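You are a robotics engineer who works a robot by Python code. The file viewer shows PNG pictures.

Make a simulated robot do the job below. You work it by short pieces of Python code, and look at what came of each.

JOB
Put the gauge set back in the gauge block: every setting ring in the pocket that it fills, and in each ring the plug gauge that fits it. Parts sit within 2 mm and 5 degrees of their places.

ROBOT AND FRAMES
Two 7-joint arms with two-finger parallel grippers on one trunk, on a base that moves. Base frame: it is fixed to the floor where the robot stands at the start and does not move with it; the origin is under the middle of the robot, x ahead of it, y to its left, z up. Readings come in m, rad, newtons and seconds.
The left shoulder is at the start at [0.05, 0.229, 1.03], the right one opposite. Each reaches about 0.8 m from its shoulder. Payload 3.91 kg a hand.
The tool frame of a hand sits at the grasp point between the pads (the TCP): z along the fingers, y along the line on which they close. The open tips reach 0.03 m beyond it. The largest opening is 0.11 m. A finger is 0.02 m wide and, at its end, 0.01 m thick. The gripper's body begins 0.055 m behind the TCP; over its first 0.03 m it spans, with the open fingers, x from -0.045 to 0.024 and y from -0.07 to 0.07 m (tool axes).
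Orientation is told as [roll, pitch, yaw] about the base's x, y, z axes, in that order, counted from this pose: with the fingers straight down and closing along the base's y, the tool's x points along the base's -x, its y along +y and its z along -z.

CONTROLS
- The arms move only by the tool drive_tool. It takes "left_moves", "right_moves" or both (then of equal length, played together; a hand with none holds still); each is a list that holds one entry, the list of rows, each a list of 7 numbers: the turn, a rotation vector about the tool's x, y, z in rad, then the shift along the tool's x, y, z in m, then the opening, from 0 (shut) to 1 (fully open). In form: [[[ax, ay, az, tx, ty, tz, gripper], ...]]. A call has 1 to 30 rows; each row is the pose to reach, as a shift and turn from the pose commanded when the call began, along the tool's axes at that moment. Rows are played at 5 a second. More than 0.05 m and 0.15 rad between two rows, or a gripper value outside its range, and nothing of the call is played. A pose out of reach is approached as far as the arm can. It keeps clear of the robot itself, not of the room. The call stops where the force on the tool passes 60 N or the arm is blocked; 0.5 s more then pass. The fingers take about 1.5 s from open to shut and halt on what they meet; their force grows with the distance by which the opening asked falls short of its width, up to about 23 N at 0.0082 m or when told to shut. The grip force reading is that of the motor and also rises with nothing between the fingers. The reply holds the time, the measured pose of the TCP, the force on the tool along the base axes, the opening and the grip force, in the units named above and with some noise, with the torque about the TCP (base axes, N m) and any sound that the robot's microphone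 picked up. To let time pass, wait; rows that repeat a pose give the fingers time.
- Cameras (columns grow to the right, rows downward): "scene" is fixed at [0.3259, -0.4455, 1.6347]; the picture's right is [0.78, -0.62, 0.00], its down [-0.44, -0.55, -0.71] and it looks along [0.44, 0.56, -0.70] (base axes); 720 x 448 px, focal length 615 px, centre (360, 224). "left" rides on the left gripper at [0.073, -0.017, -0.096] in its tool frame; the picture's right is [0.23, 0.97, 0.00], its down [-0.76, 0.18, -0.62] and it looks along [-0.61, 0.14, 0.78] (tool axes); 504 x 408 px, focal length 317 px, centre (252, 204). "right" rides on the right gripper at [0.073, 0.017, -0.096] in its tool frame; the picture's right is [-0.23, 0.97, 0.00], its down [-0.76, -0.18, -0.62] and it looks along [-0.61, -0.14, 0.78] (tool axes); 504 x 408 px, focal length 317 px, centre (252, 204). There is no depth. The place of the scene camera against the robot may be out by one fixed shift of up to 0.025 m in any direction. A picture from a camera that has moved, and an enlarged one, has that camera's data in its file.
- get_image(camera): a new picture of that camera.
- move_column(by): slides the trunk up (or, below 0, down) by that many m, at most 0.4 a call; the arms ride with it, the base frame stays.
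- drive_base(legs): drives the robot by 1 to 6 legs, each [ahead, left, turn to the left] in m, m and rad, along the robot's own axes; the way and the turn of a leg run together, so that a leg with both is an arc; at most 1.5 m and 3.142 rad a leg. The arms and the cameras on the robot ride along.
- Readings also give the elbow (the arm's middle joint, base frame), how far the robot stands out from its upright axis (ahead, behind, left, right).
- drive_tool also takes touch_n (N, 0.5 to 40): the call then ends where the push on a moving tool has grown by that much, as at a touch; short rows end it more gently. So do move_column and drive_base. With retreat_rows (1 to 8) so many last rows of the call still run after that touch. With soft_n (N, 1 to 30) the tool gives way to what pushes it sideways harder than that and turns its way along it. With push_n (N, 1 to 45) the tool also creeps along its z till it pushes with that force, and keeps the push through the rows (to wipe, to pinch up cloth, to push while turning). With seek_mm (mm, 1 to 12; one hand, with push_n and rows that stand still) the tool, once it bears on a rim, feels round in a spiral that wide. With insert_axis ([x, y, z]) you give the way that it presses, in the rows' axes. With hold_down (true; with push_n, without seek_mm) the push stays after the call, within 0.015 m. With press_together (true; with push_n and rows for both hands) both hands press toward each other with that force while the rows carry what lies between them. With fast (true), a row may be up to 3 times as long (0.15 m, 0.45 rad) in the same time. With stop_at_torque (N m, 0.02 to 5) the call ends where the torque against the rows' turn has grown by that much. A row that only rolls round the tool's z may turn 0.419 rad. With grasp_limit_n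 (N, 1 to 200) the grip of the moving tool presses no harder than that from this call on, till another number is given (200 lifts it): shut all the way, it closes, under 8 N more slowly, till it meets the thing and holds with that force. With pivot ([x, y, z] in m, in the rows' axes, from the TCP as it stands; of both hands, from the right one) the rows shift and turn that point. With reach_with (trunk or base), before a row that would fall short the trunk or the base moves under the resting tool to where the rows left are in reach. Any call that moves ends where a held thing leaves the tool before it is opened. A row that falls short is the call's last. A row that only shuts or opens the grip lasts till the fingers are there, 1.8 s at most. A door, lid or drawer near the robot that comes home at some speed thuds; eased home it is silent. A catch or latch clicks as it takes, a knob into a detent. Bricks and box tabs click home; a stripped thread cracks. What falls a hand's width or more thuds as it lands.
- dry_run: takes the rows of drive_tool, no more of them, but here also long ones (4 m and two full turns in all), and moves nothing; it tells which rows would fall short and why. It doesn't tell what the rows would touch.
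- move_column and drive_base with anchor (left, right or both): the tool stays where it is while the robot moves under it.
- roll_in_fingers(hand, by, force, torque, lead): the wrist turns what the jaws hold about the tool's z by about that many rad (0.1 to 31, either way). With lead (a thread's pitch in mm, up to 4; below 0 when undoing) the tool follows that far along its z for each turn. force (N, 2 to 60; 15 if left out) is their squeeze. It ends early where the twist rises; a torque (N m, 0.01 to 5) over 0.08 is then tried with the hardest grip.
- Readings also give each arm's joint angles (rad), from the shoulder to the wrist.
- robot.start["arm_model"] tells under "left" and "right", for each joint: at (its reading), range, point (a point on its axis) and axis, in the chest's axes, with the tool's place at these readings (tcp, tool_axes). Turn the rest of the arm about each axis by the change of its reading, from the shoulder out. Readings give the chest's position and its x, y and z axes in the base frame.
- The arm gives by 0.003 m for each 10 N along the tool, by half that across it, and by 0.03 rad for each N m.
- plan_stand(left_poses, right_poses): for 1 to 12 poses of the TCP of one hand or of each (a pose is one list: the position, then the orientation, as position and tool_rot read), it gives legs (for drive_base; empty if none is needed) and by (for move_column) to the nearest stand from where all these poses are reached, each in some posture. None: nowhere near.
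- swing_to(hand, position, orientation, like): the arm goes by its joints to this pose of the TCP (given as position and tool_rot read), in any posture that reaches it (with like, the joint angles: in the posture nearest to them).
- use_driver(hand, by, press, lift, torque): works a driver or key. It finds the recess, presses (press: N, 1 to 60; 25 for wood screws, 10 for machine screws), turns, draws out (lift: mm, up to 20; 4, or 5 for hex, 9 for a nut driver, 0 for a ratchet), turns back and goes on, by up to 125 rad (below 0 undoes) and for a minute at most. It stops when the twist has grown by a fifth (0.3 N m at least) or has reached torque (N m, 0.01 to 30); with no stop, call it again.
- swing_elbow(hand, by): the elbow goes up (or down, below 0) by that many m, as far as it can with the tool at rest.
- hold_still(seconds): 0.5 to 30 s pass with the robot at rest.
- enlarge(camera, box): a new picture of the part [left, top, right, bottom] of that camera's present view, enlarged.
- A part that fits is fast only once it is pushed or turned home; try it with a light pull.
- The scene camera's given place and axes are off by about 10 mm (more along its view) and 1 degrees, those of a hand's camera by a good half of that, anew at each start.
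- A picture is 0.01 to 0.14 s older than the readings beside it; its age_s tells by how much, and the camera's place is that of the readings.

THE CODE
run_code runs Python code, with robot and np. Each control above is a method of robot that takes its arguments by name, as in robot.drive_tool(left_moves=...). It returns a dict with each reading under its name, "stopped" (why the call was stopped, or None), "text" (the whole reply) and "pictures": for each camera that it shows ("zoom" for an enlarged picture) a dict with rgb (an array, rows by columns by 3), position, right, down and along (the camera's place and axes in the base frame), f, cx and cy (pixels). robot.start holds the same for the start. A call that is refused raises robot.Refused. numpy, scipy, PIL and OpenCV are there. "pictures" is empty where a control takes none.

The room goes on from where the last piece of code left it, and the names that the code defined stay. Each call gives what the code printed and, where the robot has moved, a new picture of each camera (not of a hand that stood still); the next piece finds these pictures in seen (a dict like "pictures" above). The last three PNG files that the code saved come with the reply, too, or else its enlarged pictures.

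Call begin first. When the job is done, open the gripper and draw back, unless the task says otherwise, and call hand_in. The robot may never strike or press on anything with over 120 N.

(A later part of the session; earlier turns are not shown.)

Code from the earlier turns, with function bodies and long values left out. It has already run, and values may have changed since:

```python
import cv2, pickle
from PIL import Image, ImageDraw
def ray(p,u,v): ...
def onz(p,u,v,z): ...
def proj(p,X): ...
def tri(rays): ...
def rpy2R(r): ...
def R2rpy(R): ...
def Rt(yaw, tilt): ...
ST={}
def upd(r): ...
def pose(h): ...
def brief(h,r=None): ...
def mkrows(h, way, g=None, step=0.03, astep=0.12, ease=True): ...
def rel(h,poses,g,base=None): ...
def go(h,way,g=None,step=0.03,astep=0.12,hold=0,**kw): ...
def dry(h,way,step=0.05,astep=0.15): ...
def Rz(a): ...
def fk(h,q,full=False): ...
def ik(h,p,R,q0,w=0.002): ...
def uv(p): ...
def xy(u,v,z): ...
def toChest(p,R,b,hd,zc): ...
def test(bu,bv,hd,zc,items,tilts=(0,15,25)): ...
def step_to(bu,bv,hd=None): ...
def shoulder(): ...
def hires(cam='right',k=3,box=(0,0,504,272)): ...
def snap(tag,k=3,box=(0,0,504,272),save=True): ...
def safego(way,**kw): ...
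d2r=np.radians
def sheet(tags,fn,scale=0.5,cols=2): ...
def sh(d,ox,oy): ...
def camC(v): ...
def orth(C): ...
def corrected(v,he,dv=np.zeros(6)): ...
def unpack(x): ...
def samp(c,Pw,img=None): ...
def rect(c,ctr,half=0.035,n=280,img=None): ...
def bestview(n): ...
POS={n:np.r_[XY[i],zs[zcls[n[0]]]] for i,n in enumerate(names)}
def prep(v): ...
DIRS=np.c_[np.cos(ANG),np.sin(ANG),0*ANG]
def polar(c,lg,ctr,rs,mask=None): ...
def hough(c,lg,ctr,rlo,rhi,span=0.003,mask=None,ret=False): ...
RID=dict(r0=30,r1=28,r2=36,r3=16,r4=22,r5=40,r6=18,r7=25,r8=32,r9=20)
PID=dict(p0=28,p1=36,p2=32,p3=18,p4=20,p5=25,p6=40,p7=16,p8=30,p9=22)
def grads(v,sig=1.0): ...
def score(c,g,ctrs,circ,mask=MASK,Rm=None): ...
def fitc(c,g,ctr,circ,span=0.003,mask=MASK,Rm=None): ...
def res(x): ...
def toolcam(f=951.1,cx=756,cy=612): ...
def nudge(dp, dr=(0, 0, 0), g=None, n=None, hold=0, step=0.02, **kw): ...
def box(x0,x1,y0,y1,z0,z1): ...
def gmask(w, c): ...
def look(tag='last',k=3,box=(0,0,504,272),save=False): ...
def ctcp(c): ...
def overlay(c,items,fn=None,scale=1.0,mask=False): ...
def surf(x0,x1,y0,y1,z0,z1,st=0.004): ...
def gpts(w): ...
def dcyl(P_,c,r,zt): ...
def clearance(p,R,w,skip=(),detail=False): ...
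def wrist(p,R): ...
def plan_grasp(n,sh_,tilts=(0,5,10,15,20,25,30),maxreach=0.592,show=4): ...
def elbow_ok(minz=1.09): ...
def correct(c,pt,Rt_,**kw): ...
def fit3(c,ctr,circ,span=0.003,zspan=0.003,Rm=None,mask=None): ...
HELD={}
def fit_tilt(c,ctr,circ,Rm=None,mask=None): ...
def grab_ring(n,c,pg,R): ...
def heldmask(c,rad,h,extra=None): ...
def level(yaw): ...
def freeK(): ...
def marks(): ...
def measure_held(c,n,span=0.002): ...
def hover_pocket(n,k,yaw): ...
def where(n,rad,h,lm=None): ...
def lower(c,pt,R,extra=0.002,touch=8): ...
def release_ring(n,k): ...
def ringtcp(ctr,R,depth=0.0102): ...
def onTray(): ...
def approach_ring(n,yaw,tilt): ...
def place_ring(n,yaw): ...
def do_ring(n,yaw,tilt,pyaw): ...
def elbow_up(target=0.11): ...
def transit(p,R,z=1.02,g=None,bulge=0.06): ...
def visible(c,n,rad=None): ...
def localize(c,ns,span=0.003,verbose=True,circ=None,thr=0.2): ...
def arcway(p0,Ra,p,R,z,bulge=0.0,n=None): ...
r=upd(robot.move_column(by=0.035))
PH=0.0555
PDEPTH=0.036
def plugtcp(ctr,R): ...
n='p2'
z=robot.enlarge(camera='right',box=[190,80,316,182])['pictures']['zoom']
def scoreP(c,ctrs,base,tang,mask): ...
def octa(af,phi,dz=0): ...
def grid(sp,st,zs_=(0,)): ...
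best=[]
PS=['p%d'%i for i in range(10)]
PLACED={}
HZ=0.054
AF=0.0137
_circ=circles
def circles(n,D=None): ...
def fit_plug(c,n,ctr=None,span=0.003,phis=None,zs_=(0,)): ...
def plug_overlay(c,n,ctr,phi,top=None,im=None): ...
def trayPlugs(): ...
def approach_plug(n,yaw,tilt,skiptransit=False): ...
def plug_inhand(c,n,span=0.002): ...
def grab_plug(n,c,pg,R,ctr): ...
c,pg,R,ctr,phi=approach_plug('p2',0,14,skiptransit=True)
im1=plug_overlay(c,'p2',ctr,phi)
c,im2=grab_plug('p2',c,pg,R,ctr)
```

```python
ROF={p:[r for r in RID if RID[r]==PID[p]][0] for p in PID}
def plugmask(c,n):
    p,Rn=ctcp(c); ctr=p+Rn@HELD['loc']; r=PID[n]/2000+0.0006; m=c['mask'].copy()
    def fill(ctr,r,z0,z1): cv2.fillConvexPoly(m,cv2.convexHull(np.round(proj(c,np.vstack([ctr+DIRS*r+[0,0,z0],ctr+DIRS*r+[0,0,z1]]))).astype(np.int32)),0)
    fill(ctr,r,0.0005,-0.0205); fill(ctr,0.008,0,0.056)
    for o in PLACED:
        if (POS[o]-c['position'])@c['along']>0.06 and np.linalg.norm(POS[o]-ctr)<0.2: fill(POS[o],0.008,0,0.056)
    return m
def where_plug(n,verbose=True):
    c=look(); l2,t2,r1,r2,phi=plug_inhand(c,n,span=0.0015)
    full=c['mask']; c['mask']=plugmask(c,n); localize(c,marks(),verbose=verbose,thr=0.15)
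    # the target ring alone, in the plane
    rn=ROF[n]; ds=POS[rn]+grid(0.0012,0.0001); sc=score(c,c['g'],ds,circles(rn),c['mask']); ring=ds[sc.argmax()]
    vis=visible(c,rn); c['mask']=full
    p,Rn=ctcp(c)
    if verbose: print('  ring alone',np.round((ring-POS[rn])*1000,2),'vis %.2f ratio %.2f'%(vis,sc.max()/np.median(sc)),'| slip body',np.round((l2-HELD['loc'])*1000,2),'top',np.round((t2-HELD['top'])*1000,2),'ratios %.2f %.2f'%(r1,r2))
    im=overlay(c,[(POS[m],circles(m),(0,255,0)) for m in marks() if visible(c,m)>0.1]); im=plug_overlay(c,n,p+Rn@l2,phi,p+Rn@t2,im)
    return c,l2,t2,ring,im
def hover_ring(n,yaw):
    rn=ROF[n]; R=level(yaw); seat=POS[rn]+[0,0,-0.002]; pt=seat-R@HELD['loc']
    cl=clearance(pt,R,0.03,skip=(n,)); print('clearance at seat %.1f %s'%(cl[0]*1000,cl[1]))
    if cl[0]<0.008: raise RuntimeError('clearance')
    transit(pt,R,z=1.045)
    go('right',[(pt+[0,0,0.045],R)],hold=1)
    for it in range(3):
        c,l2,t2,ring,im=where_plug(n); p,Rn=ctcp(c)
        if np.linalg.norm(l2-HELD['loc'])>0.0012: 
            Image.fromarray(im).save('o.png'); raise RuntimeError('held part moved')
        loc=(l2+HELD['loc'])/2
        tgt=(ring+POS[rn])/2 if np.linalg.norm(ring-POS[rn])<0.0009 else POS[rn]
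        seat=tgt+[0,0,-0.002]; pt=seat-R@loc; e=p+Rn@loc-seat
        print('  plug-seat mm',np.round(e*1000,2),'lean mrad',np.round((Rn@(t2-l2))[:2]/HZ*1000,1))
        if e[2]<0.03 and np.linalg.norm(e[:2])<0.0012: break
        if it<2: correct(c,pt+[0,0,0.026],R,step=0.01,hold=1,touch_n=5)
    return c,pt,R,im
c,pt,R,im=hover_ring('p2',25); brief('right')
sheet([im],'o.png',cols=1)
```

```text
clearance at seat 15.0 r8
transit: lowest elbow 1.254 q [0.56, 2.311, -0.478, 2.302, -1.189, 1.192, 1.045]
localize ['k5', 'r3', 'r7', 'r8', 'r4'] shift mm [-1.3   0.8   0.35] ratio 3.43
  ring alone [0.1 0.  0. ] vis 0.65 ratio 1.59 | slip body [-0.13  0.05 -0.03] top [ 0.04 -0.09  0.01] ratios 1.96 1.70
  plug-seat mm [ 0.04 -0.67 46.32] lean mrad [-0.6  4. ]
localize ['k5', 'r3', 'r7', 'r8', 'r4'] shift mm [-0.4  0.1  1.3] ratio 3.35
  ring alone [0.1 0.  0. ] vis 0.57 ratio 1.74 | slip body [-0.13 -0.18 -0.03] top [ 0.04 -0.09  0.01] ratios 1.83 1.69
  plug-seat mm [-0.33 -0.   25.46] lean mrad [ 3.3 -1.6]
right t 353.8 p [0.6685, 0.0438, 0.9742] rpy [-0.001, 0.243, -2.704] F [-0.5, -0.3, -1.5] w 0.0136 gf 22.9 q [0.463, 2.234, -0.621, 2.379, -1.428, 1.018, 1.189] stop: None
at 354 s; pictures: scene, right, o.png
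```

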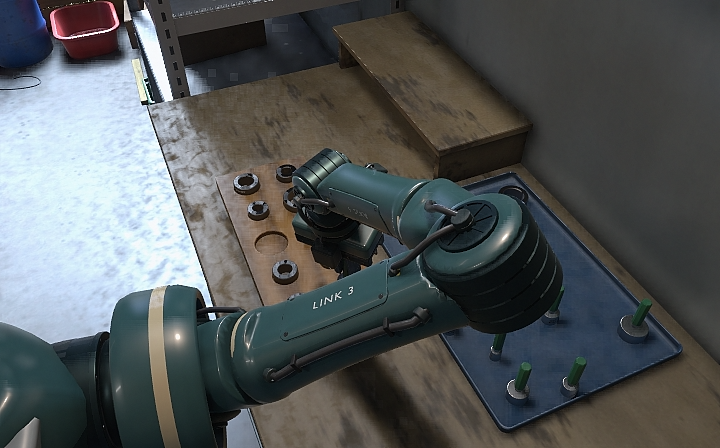

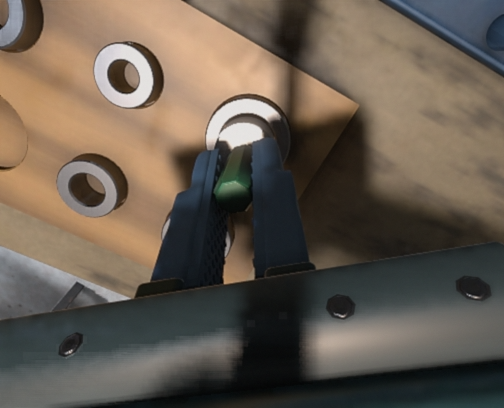

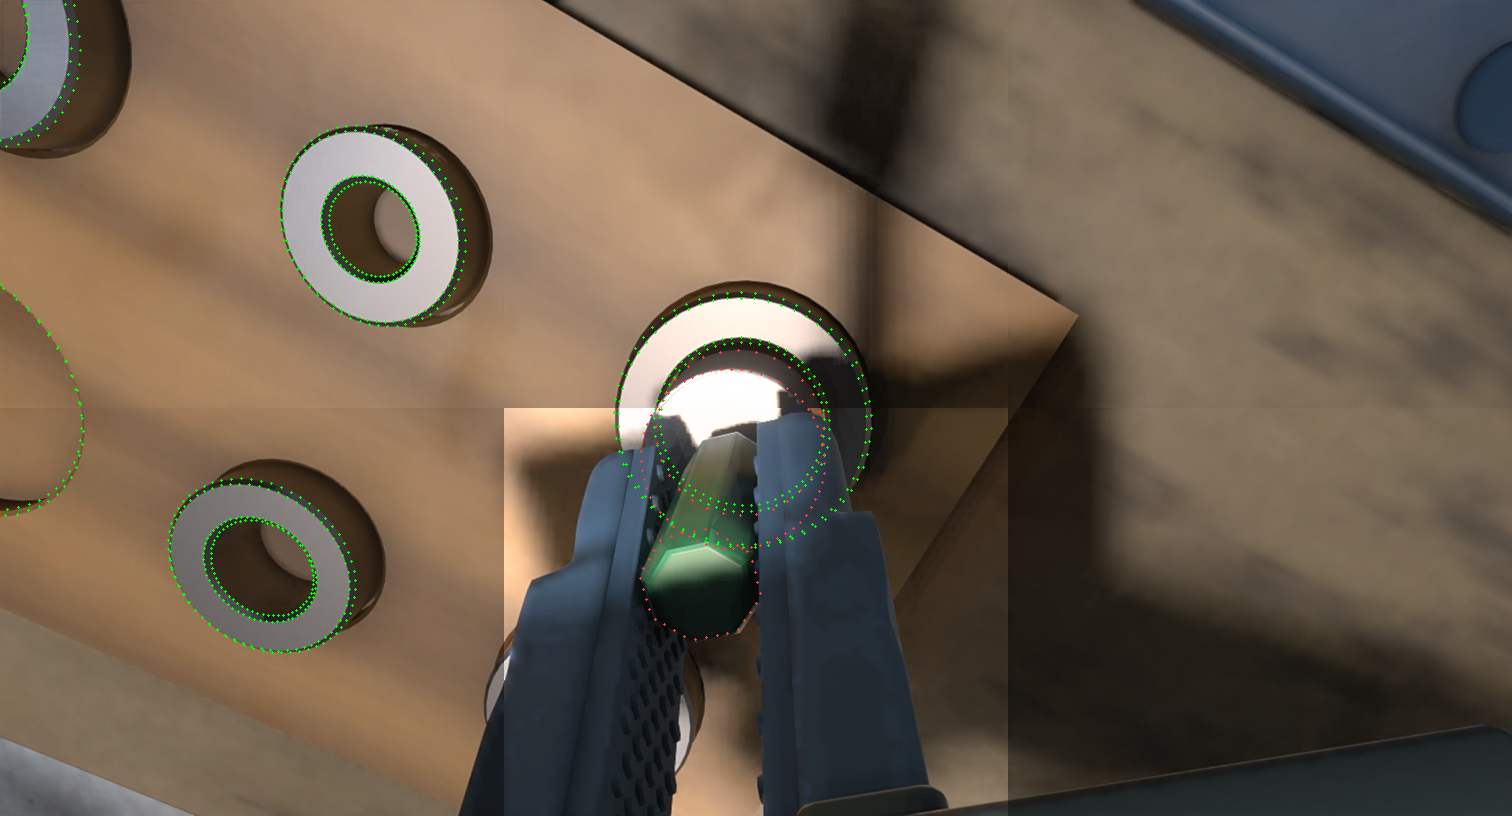

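```python
r=lower(c,pt,R,extra=0.002,touch=6)
c,l2,t2,ring,im=where_plug('p2'); p,Rn=ctcp(c); print('plug - seat',(p+Rn@l2-(POS['r8']-[0,0,0.002]))*1000,ST['right_mean force'],ST['right_moment'])
sheet([im[150:,400:1100]],'o.png',cols=1)
```

```text
right t 358.5 p [0.6671, 0.0445, 0.9474] rpy [-0.001, 0.244, -2.704] F [-0.7, -0.5, 1.0] w 0.0136 gf 23.2 q [0.412, 2.19, -0.663, 2.389, -1.536, 0.969, 1.257] stop: None
localize ['r3', 'r8', 'r4'] shift mm [-0.8   0.8   0.35] ratio 3.58
  ring alone [0.2 0.  0. ] vis 0.47 ratio 1.90 | slip body [-0.18 -0.31 -0.05] top [ 0.04 -0.09  0.01] ratios 1.64 1.69
plug - seat [0.1328 0.3622 0.2659] [-0.38, -0.25, 2.65] [0.0, -0.06, -0.01]
at 359 s; pictures: scene, right, o.png
```

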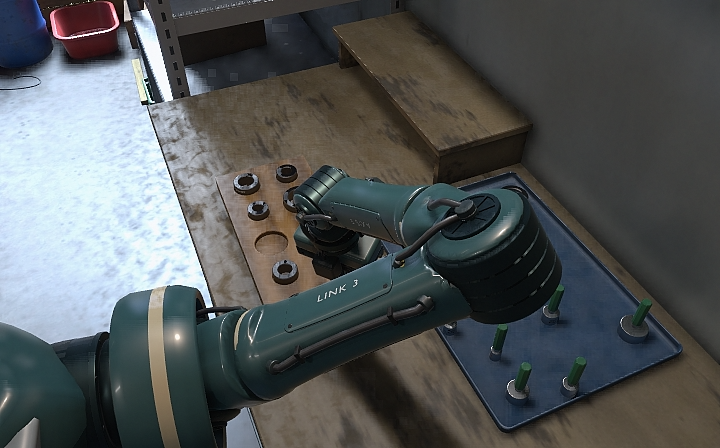

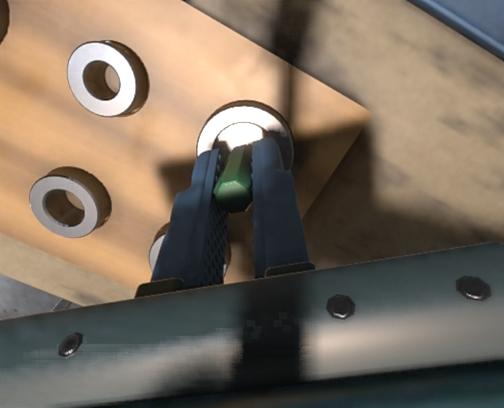

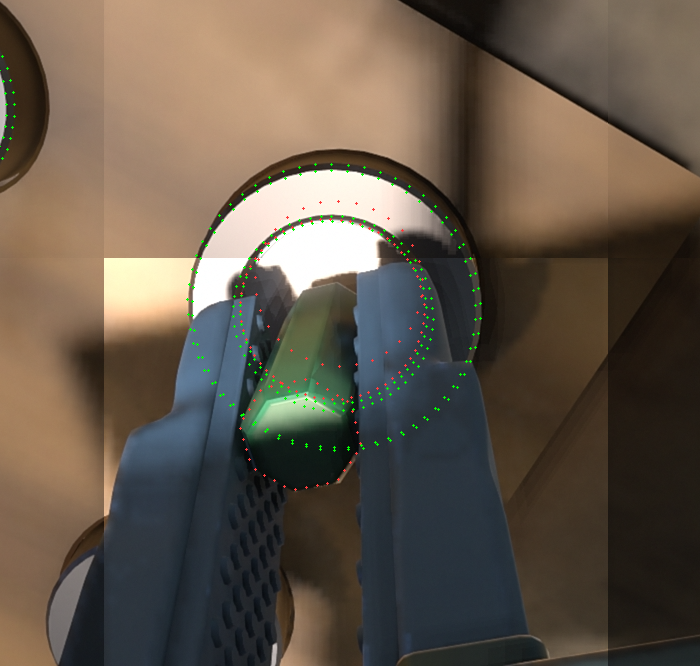

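```python
def release_plug(n):
    rn=ROF[n]
    nudge([0,0,0],g=0.032/0.11,n=1); nudge([0,0,0],n=1)
    nudge([0,0,0.05],step=0.0125,hold=1)
    c=look(); localize(c,marks(),verbose=False)
    seat=POS[rn]-[0,0,0.002]
    ctr,phi,ratio=fit_plug(c,n,ctr=seat,span=0.002,zs_=np.arange(-0.003,0.0061,0.0005))
    print(n,'in',rn,'offset mm',np.round((ctr-seat)*1000,2),'ratio %.2f'%ratio)
    POS[n]=ctr; PLACED[n]=rn; HELD.clear()
    return plug_overlay(c,n,ctr,phi,im=overlay(c,[(POS[m],circles(m),(0,255,0)) for m in marks() if visible(c,m)>0.1]))
im=release_plug('p2'); sheet([im[100:700,400:1100]],'o.png',cols=1)
print([(a,b,float(c_),d,float(e)) for a,b,c_,d,e in plan_grasp('r2',shoulder(),tilts=(20,25,30,35),maxreach=0.585,show=8)])
for yaw in (10,20,30):
  for t in (25,28,32):
    R=Rt(d2r(yaw),d2r(t)); pg=ringtcp(POS['r2'],R); o=clearance(pg,R,0.066,skip=('r2',),detail=True)
    print(yaw,t,{k:round(float(x)*1000) for k,x in o.items()},np.linalg.norm(wrist(pg,R)-shoulder()).round(3),np.linalg.norm(wrist(np.r_[pg[:2],1.02],R)-shoulder()).round(3))
```

```text
p2 in r8 offset mm [-0.2  0.6 -1.5] ratio 1.81
[(1, 25, 15.5, 'riser', 0.58), (11, 25, 13.5, 'wall', 0.578), (11, 30, 24.6, 'riser', 0.562), (21, 30, 21.9, 'wall', 0.564), (1, 30, 17.1, 'riser', 0.564), (31, 30, 20.5, 'wall', 0.569), (41, 30, 20.8, 'wall', 0.579), (11, 35, 27.4, 'riser', 0.546)]
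10 25 {'p1': 86, 'wall': 14, 'riser': 21} 0.578 0.583
10 28 {'p1': 79, 'wall': 21, 'riser': 23} 0.568 0.572
10 32 {'p1': 70, 'wall': 30, 'riser': 25} 0.555 0.558
20 25 {'p1': 84, 'wall': 12, 'riser': 29} 0.579 0.584
20 28 {'p1': 78, 'wall': 18, 'riser': 31} 0.569 0.573
20 32 {'p1': 68, 'wall': 26, 'riser': 34} 0.557 0.56
30 25 {'p1': 77, 'wall': 12, 'riser': 38} 0.584 0.589
30 28 {'p1': 70, 'wall': 17, 'riser': 39} 0.575 0.579
30 32 {'p1': 61, 'wall': 24, 'riser': 40} 0.563 0.566
at 362 s; pictures: scene, right, o.png
```

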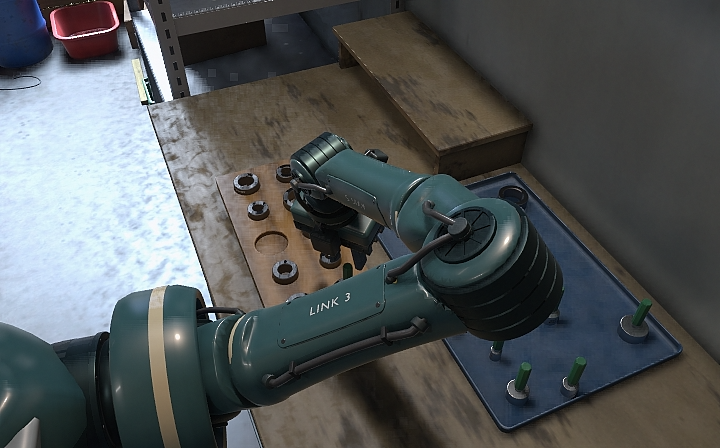

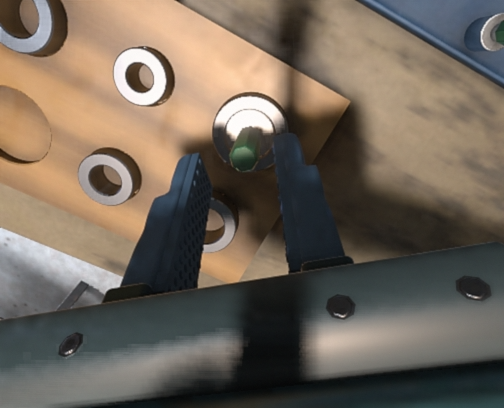

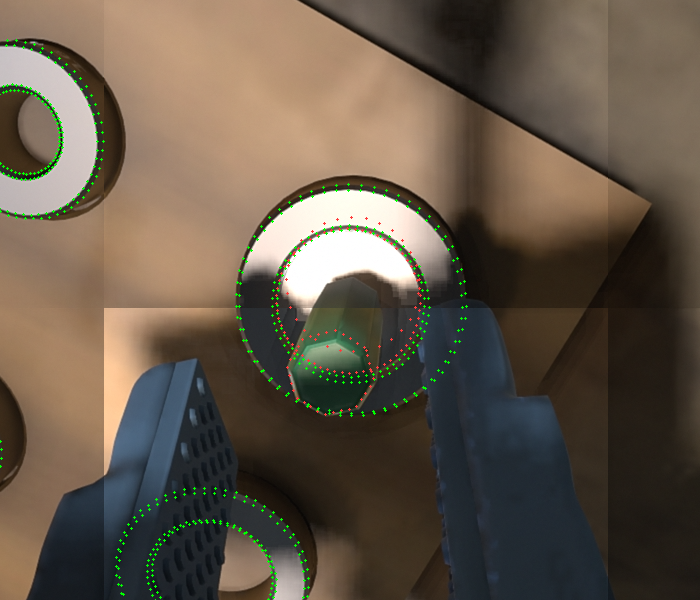

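```python
def ringtcp(ctr,R,depth=0.0113):
    st=np.hypot(R[0,2],R[1,2]); f=np.array([R[0,2],R[1,2],0])/max(st,1e-6)
    return np.array(ctr)+f*0.004-[0,0,depth-0.01*st]-R[:,2]*0.03
c,pg,R=approach_ring('r2',18,30)
im1=overlay(c,[(POS['r2'],circles('r2'),(0,255,0))],scale=0.5)
c,ctr=grab_ring('r2',c,pg,R)
sheet([im1,overlay(c,[(ctr,circles('r2'),(0,255,0))],scale=0.5)],'o.png')
```

```text
r2 clearance 19.3 mm wall
transit: lowest elbow 1.1953 q [-0.532, 2.033, -0.021, 0.867, -0.995, 0.904, 0.239]
localize ['r2'] shift mm [-1.4 -0.8  1.1] ratio 2.07
localize ['r2'] shift mm [-1.1  -0.3   2.45] ratio 2.81
offset mm [-0.2 -0.2 21.4] elbow [0.6906, -0.1136, 1.1859]
right t 375.0 p [1.0356, 0.0422, 0.9049] rpy [-0.006, 0.527, -2.83] F [0.1, 0.4, -0.3] w 0.0537 gf 22.8 q [-0.831, 1.96, 0.065, 0.904, -0.958, 0.656, 0.272] stop: None
in hand: expected [-0.3141 -0.     22.544 ] found [-0.0803 -0.4761 22.451 ] ratio 3.26 tiltfit [-0.076  -0.5018 22.5119] axis [0.0079 0.0028 1.    ] score 1.307/1.298 F [-0.18, 0.09, -2.23]
at 377 s; pictures: scene, right, o.png
```

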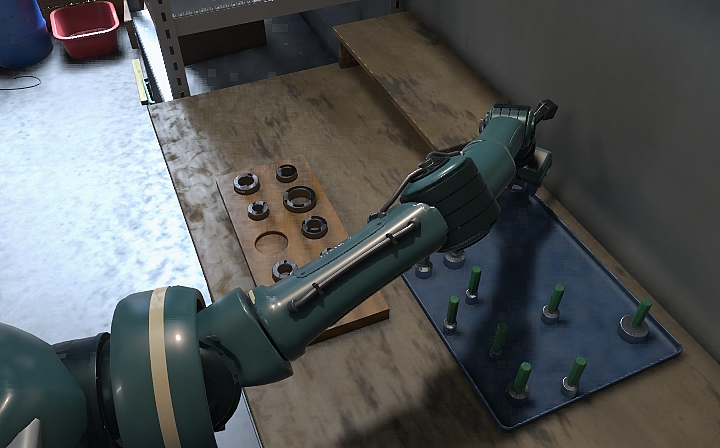

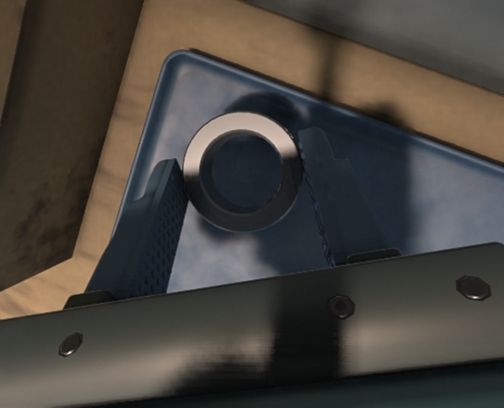

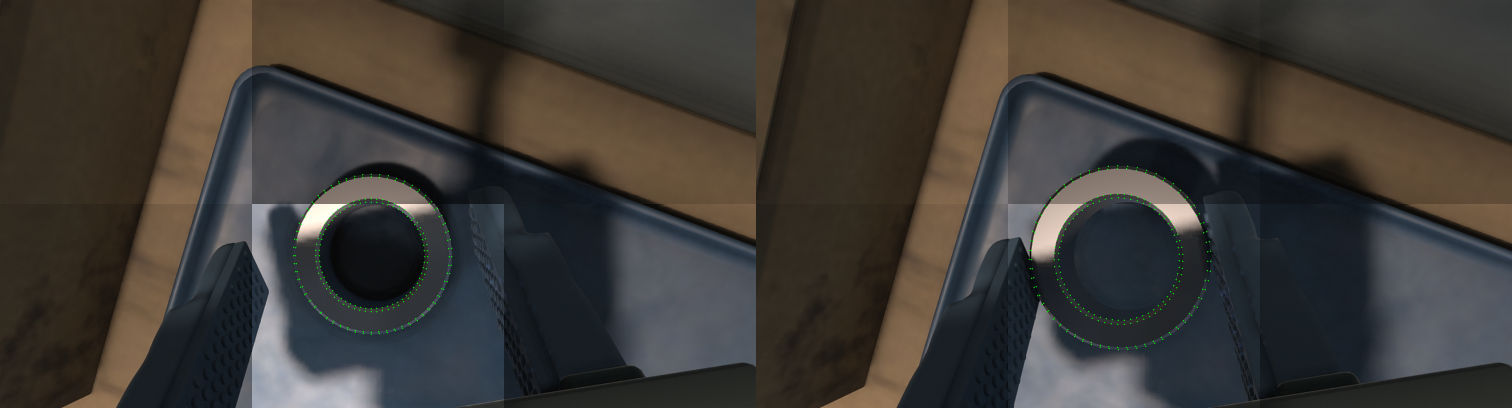

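```python
im=place_ring('r2',30); sheet([im],'o.png',cols=1)
for n in trayPlugs(): print(n,uv(POS[n]),[(a,b,float(c_),d,float(e)) for a,b,c_,d,e in plan_grasp(n,shoulder(),maxreach=0.565,show=2)])
```

```text
clearance at seat (np.float64(0.017697285379615003), 'r4')
transit: lowest elbow 1.3022 q [-0.295, 2.313, 0.318, 2.248, -1.616, 1.08, 1.676]
localize ['r5', 'r1', 'r6', 'r3', 'r7'] shift mm [-0.6 -0.3  0. ] ratio 3.32
 held shift [-0.1   0.    0.17] ratio 2.60 ring-seat mm [ 0.05  0.09 33.37] rot [ 0.  -2.7 -2.2]
localize ['r6', 'r3', 'r7'] shift mm [-0.2   0.9  -0.55] ratio 3.66
 held shift [ 0.1  -0.   -0.17] ratio 2.53 ring-seat mm [ 0.52 -0.34 11.55] rot [ 0.8 -1.3  0.3]
right t 388.7 p [0.6307, 0.2081, 0.9212] rpy [-0.003, 0.523, -2.62] F [-0.1, -0.6, 2.4] w 0.0537 gf 23.5 q [-0.611, 2.325, 0.29, 2.276, -1.979, 0.97, 1.983] stop: None
ring - seat mm [-0.53 -0.11 -0.83] slip [-0.1   0.    0.17] [-0.53, -0.49, 2.25]
r2 in k5 offset mm [-0.65 -0.1  -0.8 ] ratio 2.18 axis [ 0.001 -0.     1.   ]
p0 [0.7739 0.2336 0.8844] [(14, 0, 31.8, 'p1', 0.432), (24, 0, 26.5, 'p1', 0.432)]
p1 [0.8314 0.2357 0.8844] [(11, 0, 33.2, 'p0', 0.484), (21, 0, 28.3, 'p0', 0.484)]
p3 [0.8156 0.1535 0.8844] [(2, 0, 40.1, 'p1', 0.439), (12, 0, 42.8, 'p1', 0.439)]
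p4 [0.757  0.1177 0.8844] [(-1, 0, 32.7, 'p7', 0.372), (9, 0, 34.2, 'p7', 0.372)]
p5 [0.9078 0.0759 0.8844] [(-9, 0, 57.5, 'wall', 0.514), (1, 0, 53.7, 'wall', 0.514)]
p6 [1.0045 0.006  0.8844] [(-47, 20, 17.5, 'wall', 0.544), (-17, 25, 20.8, 'wall', 0.515)]
p7 [0.7951 0.0508 0.8844] [(-11, 0, 20.6, 'p8', 0.399), (-1, 0, 19.5, 'p8', 0.399)]
p8 [ 0.7886 -0.0129  0.8844] [(-20, 0, 21.5, 'p7', 0.394), (-10, 0, 20.4, 'p7', 0.394)]
p9 [ 0.8589 -0.0358  0.8844] [(-22, 0, 52.6, 'p8', 0.466), (-12, 0, 49.4, 'p8', 0.466)]
at 393 s; pictures: scene, right, o.png
```

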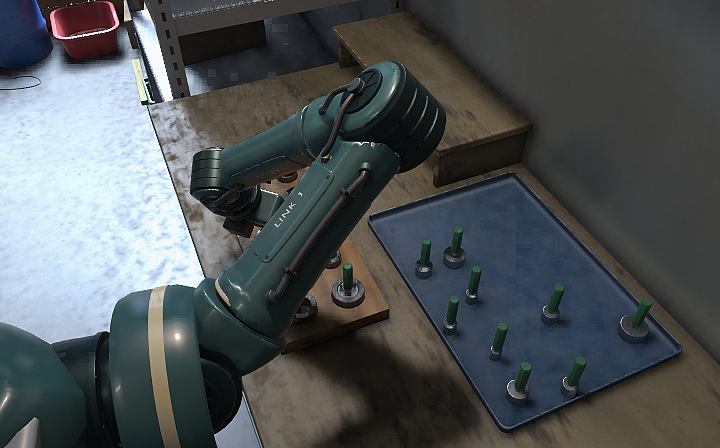

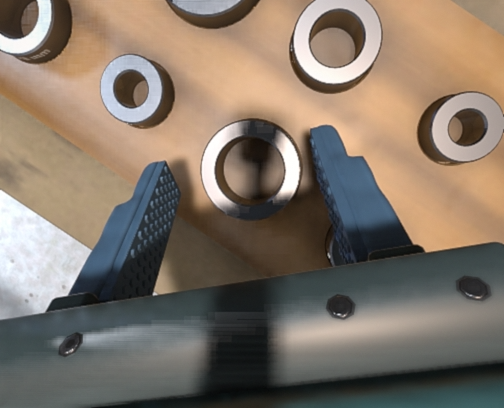

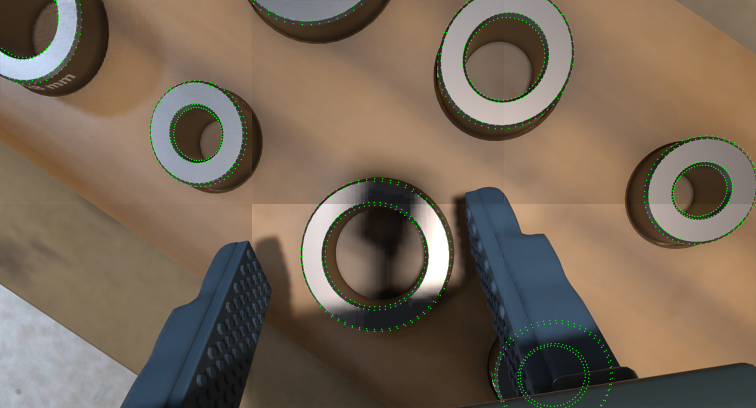

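```python
def checkD(c,n,ctr):
    Ds=[16,18,20,22,25,28,30,32,36,40]; ds=ctr+grid(0.0004,0.0002)
    sc=np.array([score(c,c['g'],ds,circles(n,D),c['mask']).max() for D in Ds]); o=np.argsort(-sc)
    print('diameter check',[(Ds[i],round(float(sc[i]),2)) for i in o[:3]],'expected',PID[n])
    if Ds[o[0]]!=PID[n]: raise RuntimeError('diameter')
IMS=[]
def place_plug(n,pyaw):
    c,pt,R,im=hover_ring(n,pyaw)
    r=lower(c,pt,R,extra=0.002,touch=6)
    c,l2,t2,ring,im=where_plug(n,verbose=False); p,Rn=ctcp(c); e=(p+Rn@l2-(POS[ROF[n]]-[0,0,0.002]))*1000
    print('plug - seat',np.round(e,2),'F',ST['right_mean force'],'top slip',np.round((t2-HELD['top'])*1000,1))
    if e[2]>2.0 or np.linalg.norm(t2-HELD['top'])>0.001:
        IMS.append(im[200:650,500:1000]); raise RuntimeError('not seated')
    IMS.append(release_plug(n)[200:650,500:1000])
def do_plug(n,yaw,tilt,pyaw):
    c,pg,R,ctr,phi=approach_plug(n,yaw,tilt)
    IMS.append(plug_overlay(c,n,ctr,phi)[200:650,500:1000])
    checkD(c,n,ctr)
    c,im=grab_plug(n,c,pg,R,ctr); IMS.append(im[200:650,500:1000])
    place_plug(n,pyaw)
def run(jobs):
    IMS.clear()
    try:
        for j in jobs: do_plug(*j)
    finally: sheet(IMS or [np.zeros((10,10,3),np.uint8)],'o.png',cols=3)
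run([('p6',-17,29,40)])
```

```text
transit: lowest elbow 1.2371 q [0.756, 2.222, -1.168, 1.299, -1.354, 1.023, 0.682]
p6 seen offset [-0.6  0.6  0. ] phi 9.0 ratio 2.36
yaw -36.0 clearance 30.8 p5
second look offset [ 0.4 -0.2 53.8] ratio 2.16
third look offset [0.1 0.7 4.1] z 0.8864 ratio 2.79
diameter check [(40, 0.74), (16, 0.25), (20, 0.23)] expected 40
right t 408.2 p [0.9601, -0.2504, 0.9323] rpy [-0.001, 0.506, 2.514] F [0.6, -0.3, 0.7] w 0.0136 gf 22.6 q [0.62, 2.059, -1.314, 1.309, -1.499, 0.881, 1.23] stop: None
in hand: body [0.15 0.24 0.08] top [0.21 0.32 0.11] ratios 2.97 1.63 F [0.23, -0.29, -2.14]
clearance at seat 12.4 r5
transit: lowest elbow 1.2324 q [-0.415, 2.253, 0.356, 1.855, -1.47, 1.005, 1.11]
localize ['r5', 'r1', 'r9', 'r7'] shift mm [1.7 1.3 0.4] ratio 2.82
  ring alone [0.1 0.  0. ] vis 0.40 ratio 1.47 | slip body [-0.07 -0.06 -0.04] top [0. 0. 0.] ratios 1.49 1.31
  plug-seat mm [ 1.43  1.17 43.59] lean mrad [ 2.6 -3.5]
localize ['r5', 'r1', 'r9', 'r7'] shift mm [-0.1  0.5  1.3] ratio 2.63
  ring alone [0.  0.1 0. ] vis 0.50 ratio 1.69 | slip body [0.61 1.36 0.33] top [ 0.  0. -0.] ratios 1.58 1.28
Traceback (most recent call last):
  File "code47", line 25, in run
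    for j in jobs: do_plug(*j)
                   ~~~~~~~^^^^
  File "code47", line 21, in do_plug
    place_plug(n,pyaw)
    ~~~~~~~~~~^^^^^^^^
  File "code47", line 9, in place_plug
    c,pt,R,im=hover_ring(n,pyaw)
              ~~~~~~~~~~^^^^^^^^
  File "code42", line 29, in hover_ring
    Image.fromarray(im).save('o.png'); raise RuntimeError('held part moved')
                                       ^^^^^^^^^^^^^^^^^^^^^^^^^^^^^^^^^^^^^
RuntimeError: held part moved
at 420 s; pictures: scene, right, o.png
```

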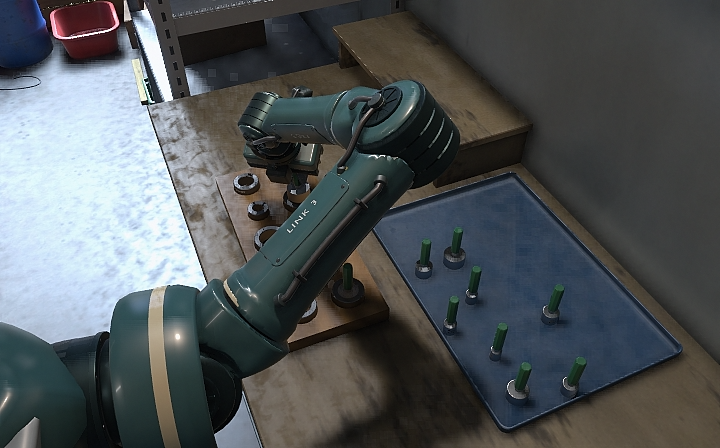

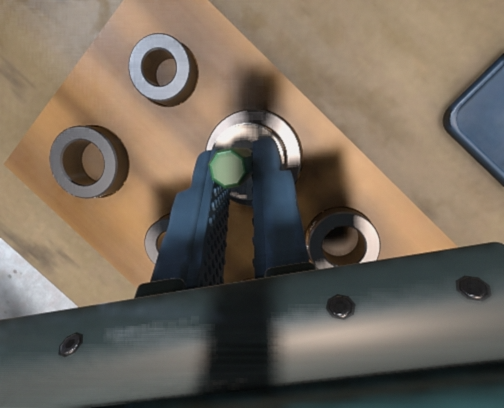

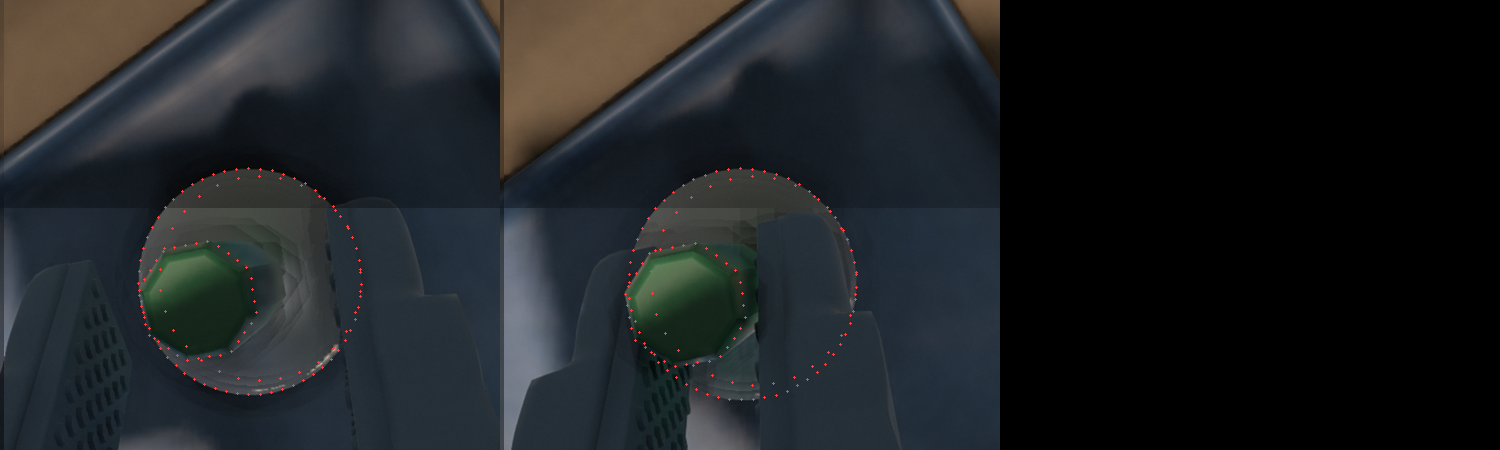

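```python
n='p6'; c=look(); full=c['mask']; c['mask']=plugmask(c,n); localize(c,marks(),thr=0.15); c['mask']=full
p,Rn=ctcp(c); print('plug-seat',(p+Rn@HELD['loc']-POS['r5']+[0,0,0.002])*1000)
im=plug_overlay(c,n,p+Rn@HELD['loc'],np.degrees(np.arctan2(Rn[1,1],Rn[0,1])),p+Rn@HELD['top'],overlay(c,[(POS['r5'],circles('r5'),(0,255,0))]))
sheet([cv2.resize(x[290:650,580:940],None,fx=2,fy=2,interpolation=cv2.INTER_CUBIC) for x in (c['rgb'],im)],'o.png')
```

```text
localize ['r5', 'r1', 'r9', 'r7'] shift mm [-0.1  0.5  1.3] ratio 2.63
plug-seat [-0.7026 -0.3147 26.4348]
at 420 s; pictures: scene, o.png
```

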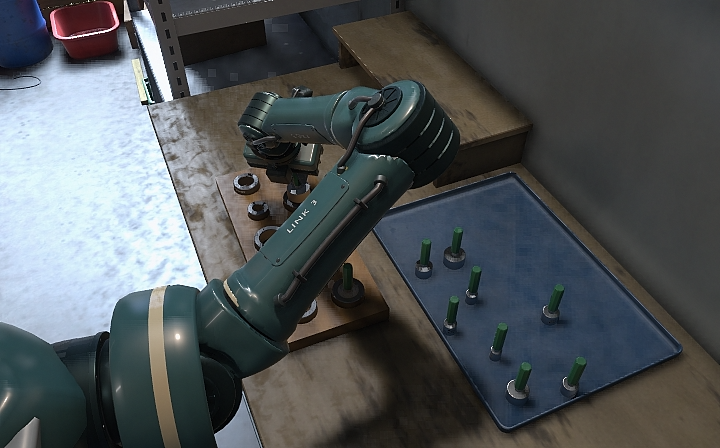

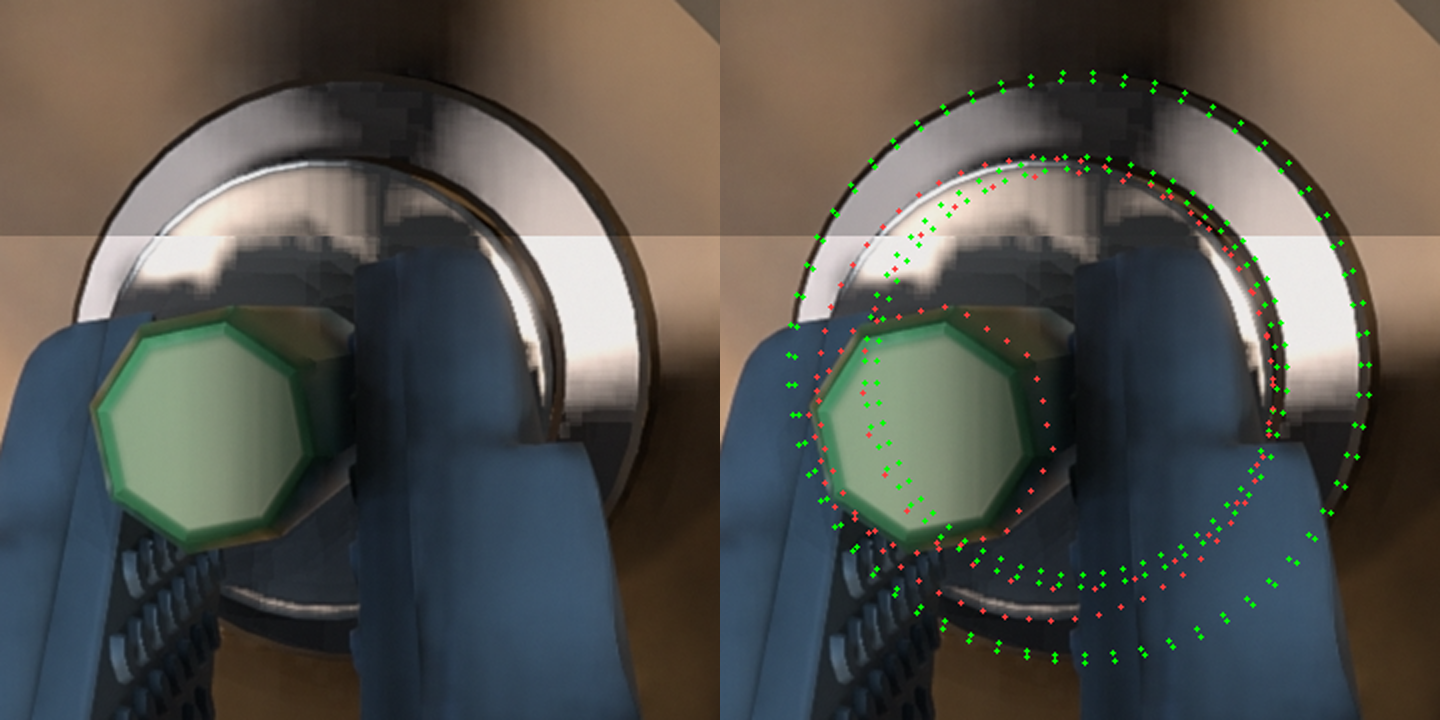

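```python
def hover_ring(n,yaw,again=False):
    rn=ROF[n]; R=level(yaw); seat=POS[rn]+[0,0,-0.002]; pt=seat-R@HELD['loc']
    cl=clearance(pt,R,0.03,skip=(n,rn)); print('clearance at seat %.1f %s'%(cl[0]*1000,cl[1]))
    if cl[0]<0.008: raise RuntimeError('clearance')
    if not again:
        transit(pt,R,z=1.045)
        go('right',[(pt+[0,0,0.045],R)],hold=1)
    for it in range(3):
        c,l2,t2,ring,im=where_plug(n); p,Rn=ctcp(c)
        if np.linalg.norm(t2-HELD['top'])>0.0008:
            IMS.append(im[200:650,500:1000]); raise RuntimeError('held part moved')
        loc=(l2+HELD['loc'])/2 if np.linalg.norm(l2-HELD['loc'])<0.0005 else HELD['loc']
        tgt=(ring+POS[rn])/2 if np.linalg.norm(ring-POS[rn])<0.0009 else POS[rn]
        seat=tgt+[0,0,-0.002]; pt=seat-R@loc; e=p+Rn@loc-seat
        print('  plug-seat mm',np.round(e*1000,2),'lean mrad',np.round((Rn@(t2-loc))[:2]/HZ*1000,1))
        if e[2]<0.03 and np.linalg.norm(e[:2])<0.0012: break
        if it<2: correct(c,pt+[0,0,0.026],R,step=0.01,hold=1,touch_n=5)
    return c,pt,R,im
def place_plug(n,pyaw,again=False):
    c,pt,R,im=hover_ring(n,pyaw,again)
    r=lower(c,pt,R,extra=0.002,touch=6)
    c,l2,t2,ring,im=where_plug(n,verbose=False); p,Rn=ctcp(c); e=(p+Rn@HELD['loc']-(POS[ROF[n]]-[0,0,0.002]))*1000
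    print('plug - seat',np.round(e,2),'F',ST['right_mean force'],'top slip',np.round((t2-HELD['top'])*1000,1))
    if e[2]>2.0 or np.linalg.norm(t2-HELD['top'])>0.001:
        IMS.append(im[200:650,500:1000]); raise RuntimeError('not seated')
    IMS.append(release_plug(n)[200:650,500:1000])
IMS.clear()
try: place_plug('p6',40,again=True)
finally: sheet(IMS or [np.zeros((10,10,3),np.uint8)],'o.png',cols=1)
```

```text
clearance at seat 34.5 r6
localize ['r5', 'r1', 'r9', 'r7'] shift mm [-0.1  0.5  1.3] ratio 2.63
  ring alone [0.  0.1 0. ] vis 0.50 ratio 1.68 | slip body [0.61 1.36 0.33] top [-0. -0.  0.] ratios 1.58 1.27
  plug-seat mm [-0.71 -0.38 26.43] lean mrad [ 3.5 -3.9]
STOPPED: stopped in row 19 (right hand): the force on the tool changed by as much as was asked; the commanded pose now lies on the row's line, as far along as the tool got
right t 425.6 p [0.7237, 0.2584, 0.9463] rpy [-0.002, 0.51, -2.447] F [0.2, -0.5, 0.2] w 0.0136 gf 22.5 q [-0.621, 2.239, 0.302, 1.911, -1.731, 0.819, 1.339] stop: stopped in row 19 (right hand): the force on the tool changed by as much as was asked; the commanded pose now lies on the row's line, as far along as the tool got
plug - seat [ 0.48 -0.12  1.34] F [0.1, -0.46, 0.27] top slip [ 0. -0.  0.]
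p6 in r5 offset mm [0.4 0.2 0.5] ratio 1.69
at 429 s; pictures: scene, right, o.png
```

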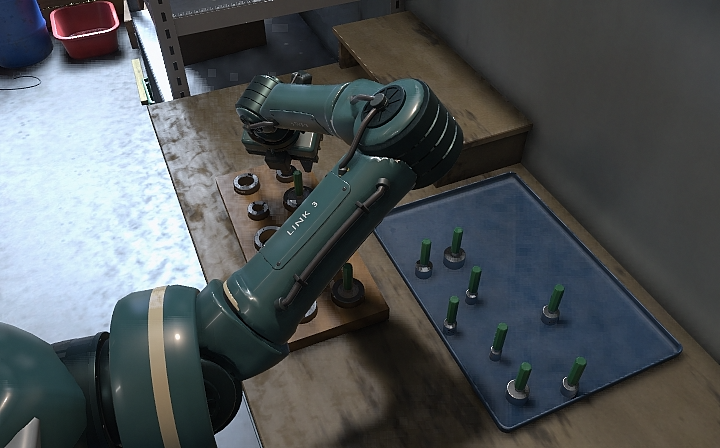

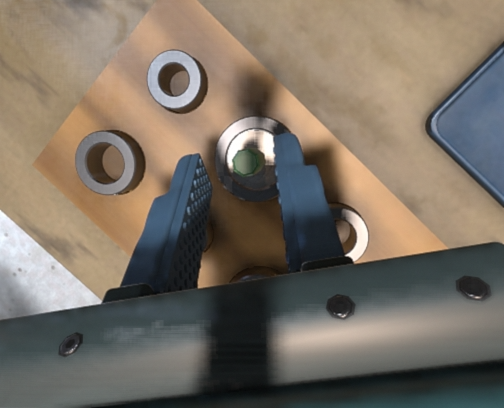

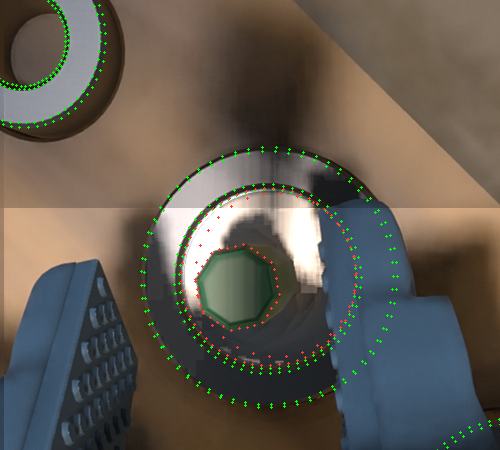

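```python
run([('p0',10,8,45),('p4',0,6,40)])
```

```text
transit: lowest elbow 1.2222 q [0.546, 1.998, -0.499, 1.766, -1.312, 1.497, 0.956]
p0 seen offset [ 1.2 -0.2  0. ] phi 24.0 ratio 2.26
yaw 24.0 clearance 27.1 p1
second look offset [-0.5 -0.  53.8] ratio 2.02
third look offset [-1.2 -0.3  4.8] z 0.884941331236049 ratio 2.71
diameter check [(28, 0.73), (25, 0.33), (30, 0.3)] expected 28
right t 440.9 p [0.8049, 0.021, 0.9338] rpy [0.0, 0.144, -2.729] F [-0.1, 0.9, -0.5] w 0.0137 gf 22.7 q [0.565, 1.948, -0.819, 1.841, -1.415, 1.176, 0.749] stop: None
in hand: body [-0.52  0.21 -0.08] top [ 0.04 -0.09  0.01] ratios 2.23 1.77 F [0.35, 0.18, -0.93]
clearance at seat 35.2 r9
transit: lowest elbow 1.2549 q [-0.892, 2.536, 0.759, 1.258, -1.03, 1.326, 0.752]
localize ['r5', 'r1', 'r9', 'r6', 'r7', 'r2'] shift mm [-0.3  1.5 -0.2] ratio 2.41
  ring alone [0.1 0.2 0. ] vis 0.65 ratio 1.27 | slip body [-0.07  0.07 -0.01] top [0. 0. 0.] ratios 1.82 1.65
  plug-seat mm [ 0.81 -0.25 44.41] lean mrad [ 2.8 14.3]
localize ['r5', 'r1', 'r9', 'r6', 'r7', 'r2'] shift mm [ 0.3   0.1  -0.95] ratio 2.37
  ring alone [0.1 0.2 0. ] vis 0.62 ratio 1.34 | slip body [-0.07 -0.07 -0.01] top [0. 0. 0.] ratios 1.84 1.63
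  plug-seat mm [-0.58 -0.39 25.7 ] lean mrad [ 5.5 11.6]
right t 455.1 p [0.6798, 0.3581, 0.9501] rpy [0.0, 0.148, -2.357] F [1.0, -1.2, 3.6] w 0.0137 gf 22.8 q [-1.03, 2.512, 0.714, 1.347, -1.117, 1.115, 0.824] stop: None
plug - seat [0.96 0.57 1.83] F [0.15, -0.21, 4.0] top slip [-0.1 -0.3 -0. ]
p0 in r1 offset mm [ 0.   0.4 -1.5] ratio 1.80
Traceback (most recent call last):
  File "code47", line 25, in run
    for j in jobs: do_plug(*j)
                   ~~~~~~~^^^^
  File "code47", line 17, in do_plug
    c,pg,R,ctr,phi=approach_plug(n,yaw,tilt)
                   ~~~~~~~~~~~~~^^^^^^^^^^^^
  File "code41", line 26, in approach_plug
    if not skiptransit: transit(pg,R,z=1.045,g=0.5)
                        ~~~~~~~^^^^^^^^^^^^^^^^^^^^
  File "code34", line 18, in transit
    else: raise RuntimeError('DRY '+t+str(ST['right_joint angles']))
          ^^^^^^^^^^^^^^^^^^^^^^^^^^^^^^^^^^^^^^^^^^^^^^^^^^^^^^^^^^
RuntimeError: DRY right hand would fall short: row 1 (row 1: joint 1, 6 at its end (1 is at the shoulder); short by 0.067 m and 0.105 rad; another posture of the arm reaches the last pose; with reach_with the robot looks for a place from which the rows are in reach)[-1.133, 1.306, 1.646, 1.803, -1.676, 2.018, 0.951]
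at 466 s; pictures: scene, right, o.png
```

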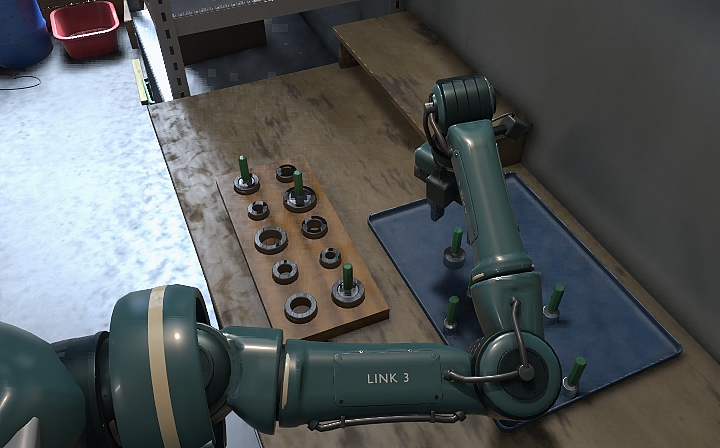

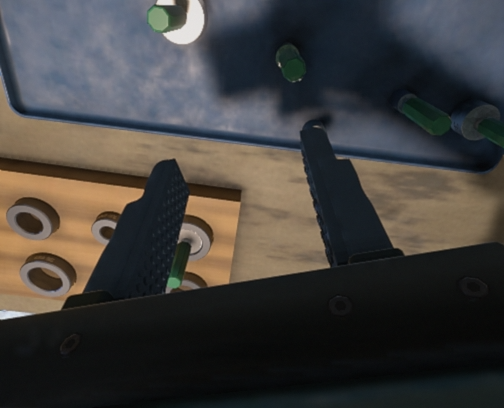

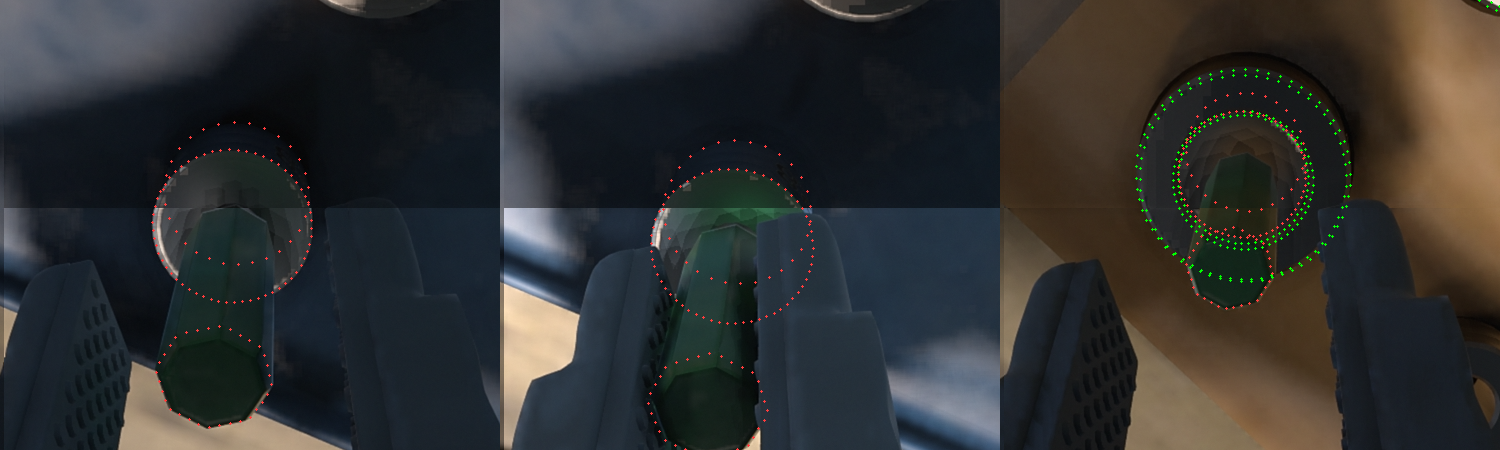

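```python
print(ST['right_elbow'],uv(pose('right')[0]),ST['right_tool_rot'],ST['chest position'])
r=upd(robot.swing_elbow(hand='right',by=0.12)); brief('right'); print(ST['right_elbow'],r['text'][-300:])
```

```text
[0.6442, -0.2623, 1.0851] [0.7798 0.1778 1.0447] [-0.001, 0.113, -3.038] [0.1597, -0.0331, 1.1114]
right t 466.5 p [0.7992, -0.0328, 1.0448] rpy [-0.001, 0.115, -3.038] F [0.0, 0.0, 0.0] w 0.0543 gf 0.1 q [-1.133, 1.306, 1.646, 1.803, -1.676, 2.018, 0.951] stop: None
[0.6442, -0.2623, 1.0851] t of reach, approached as far as the arm can: row 1
trunk travel left (down, up): [-0.331, 0.172]
robot x, y, heading: [0.1598, -0.0309, 1.142]
stands out: [0.505, 0.295, 0.388, 0.667]
chest position: [0.1597, -0.033, 1.1114]
chest axes: [[0.4169, 0.909, 0.0], [-0.909, 0.4169, 0.0], [0.0, 0.0, 1.0]]
at 467 s; pictures: scene
```

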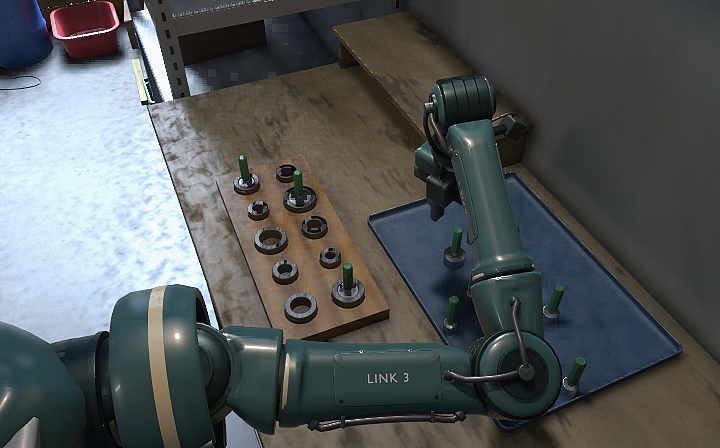

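```python
r=safego([(xy(0.76,0.38,1.045),Rt(d2r(20),d2r(7)))]); brief('right'); print(ST['right_elbow'])
r=upd(robot.swing_elbow(hand='right',by=0.12)); brief('right'); print(ST['right_elbow'])
```

```text
right t 468.4 p [0.8344, 0.1665, 1.0446] rpy [-0.001, 0.115, -2.794] F [-1.0, 0.2, 0.4] w 0.0543 gf 0.1 q [-0.831, 1.927, 0.97, 1.34, -1.449, 1.649, 0.85] stop: None
[0.6884, -0.1095, 1.1866]
right t 470.2 p [0.8346, 0.1661, 1.0451] rpy [-0.003, 0.119, -2.795] F [0.5, 0.8, -0.7] w 0.0543 gf 0.1 q [-0.428, 2.382, -0.054, 1.344, -0.749, 1.178, 0.614] stop: None
[0.6274, -0.0706, 1.305]
at 470 s; pictures: scene, right
```

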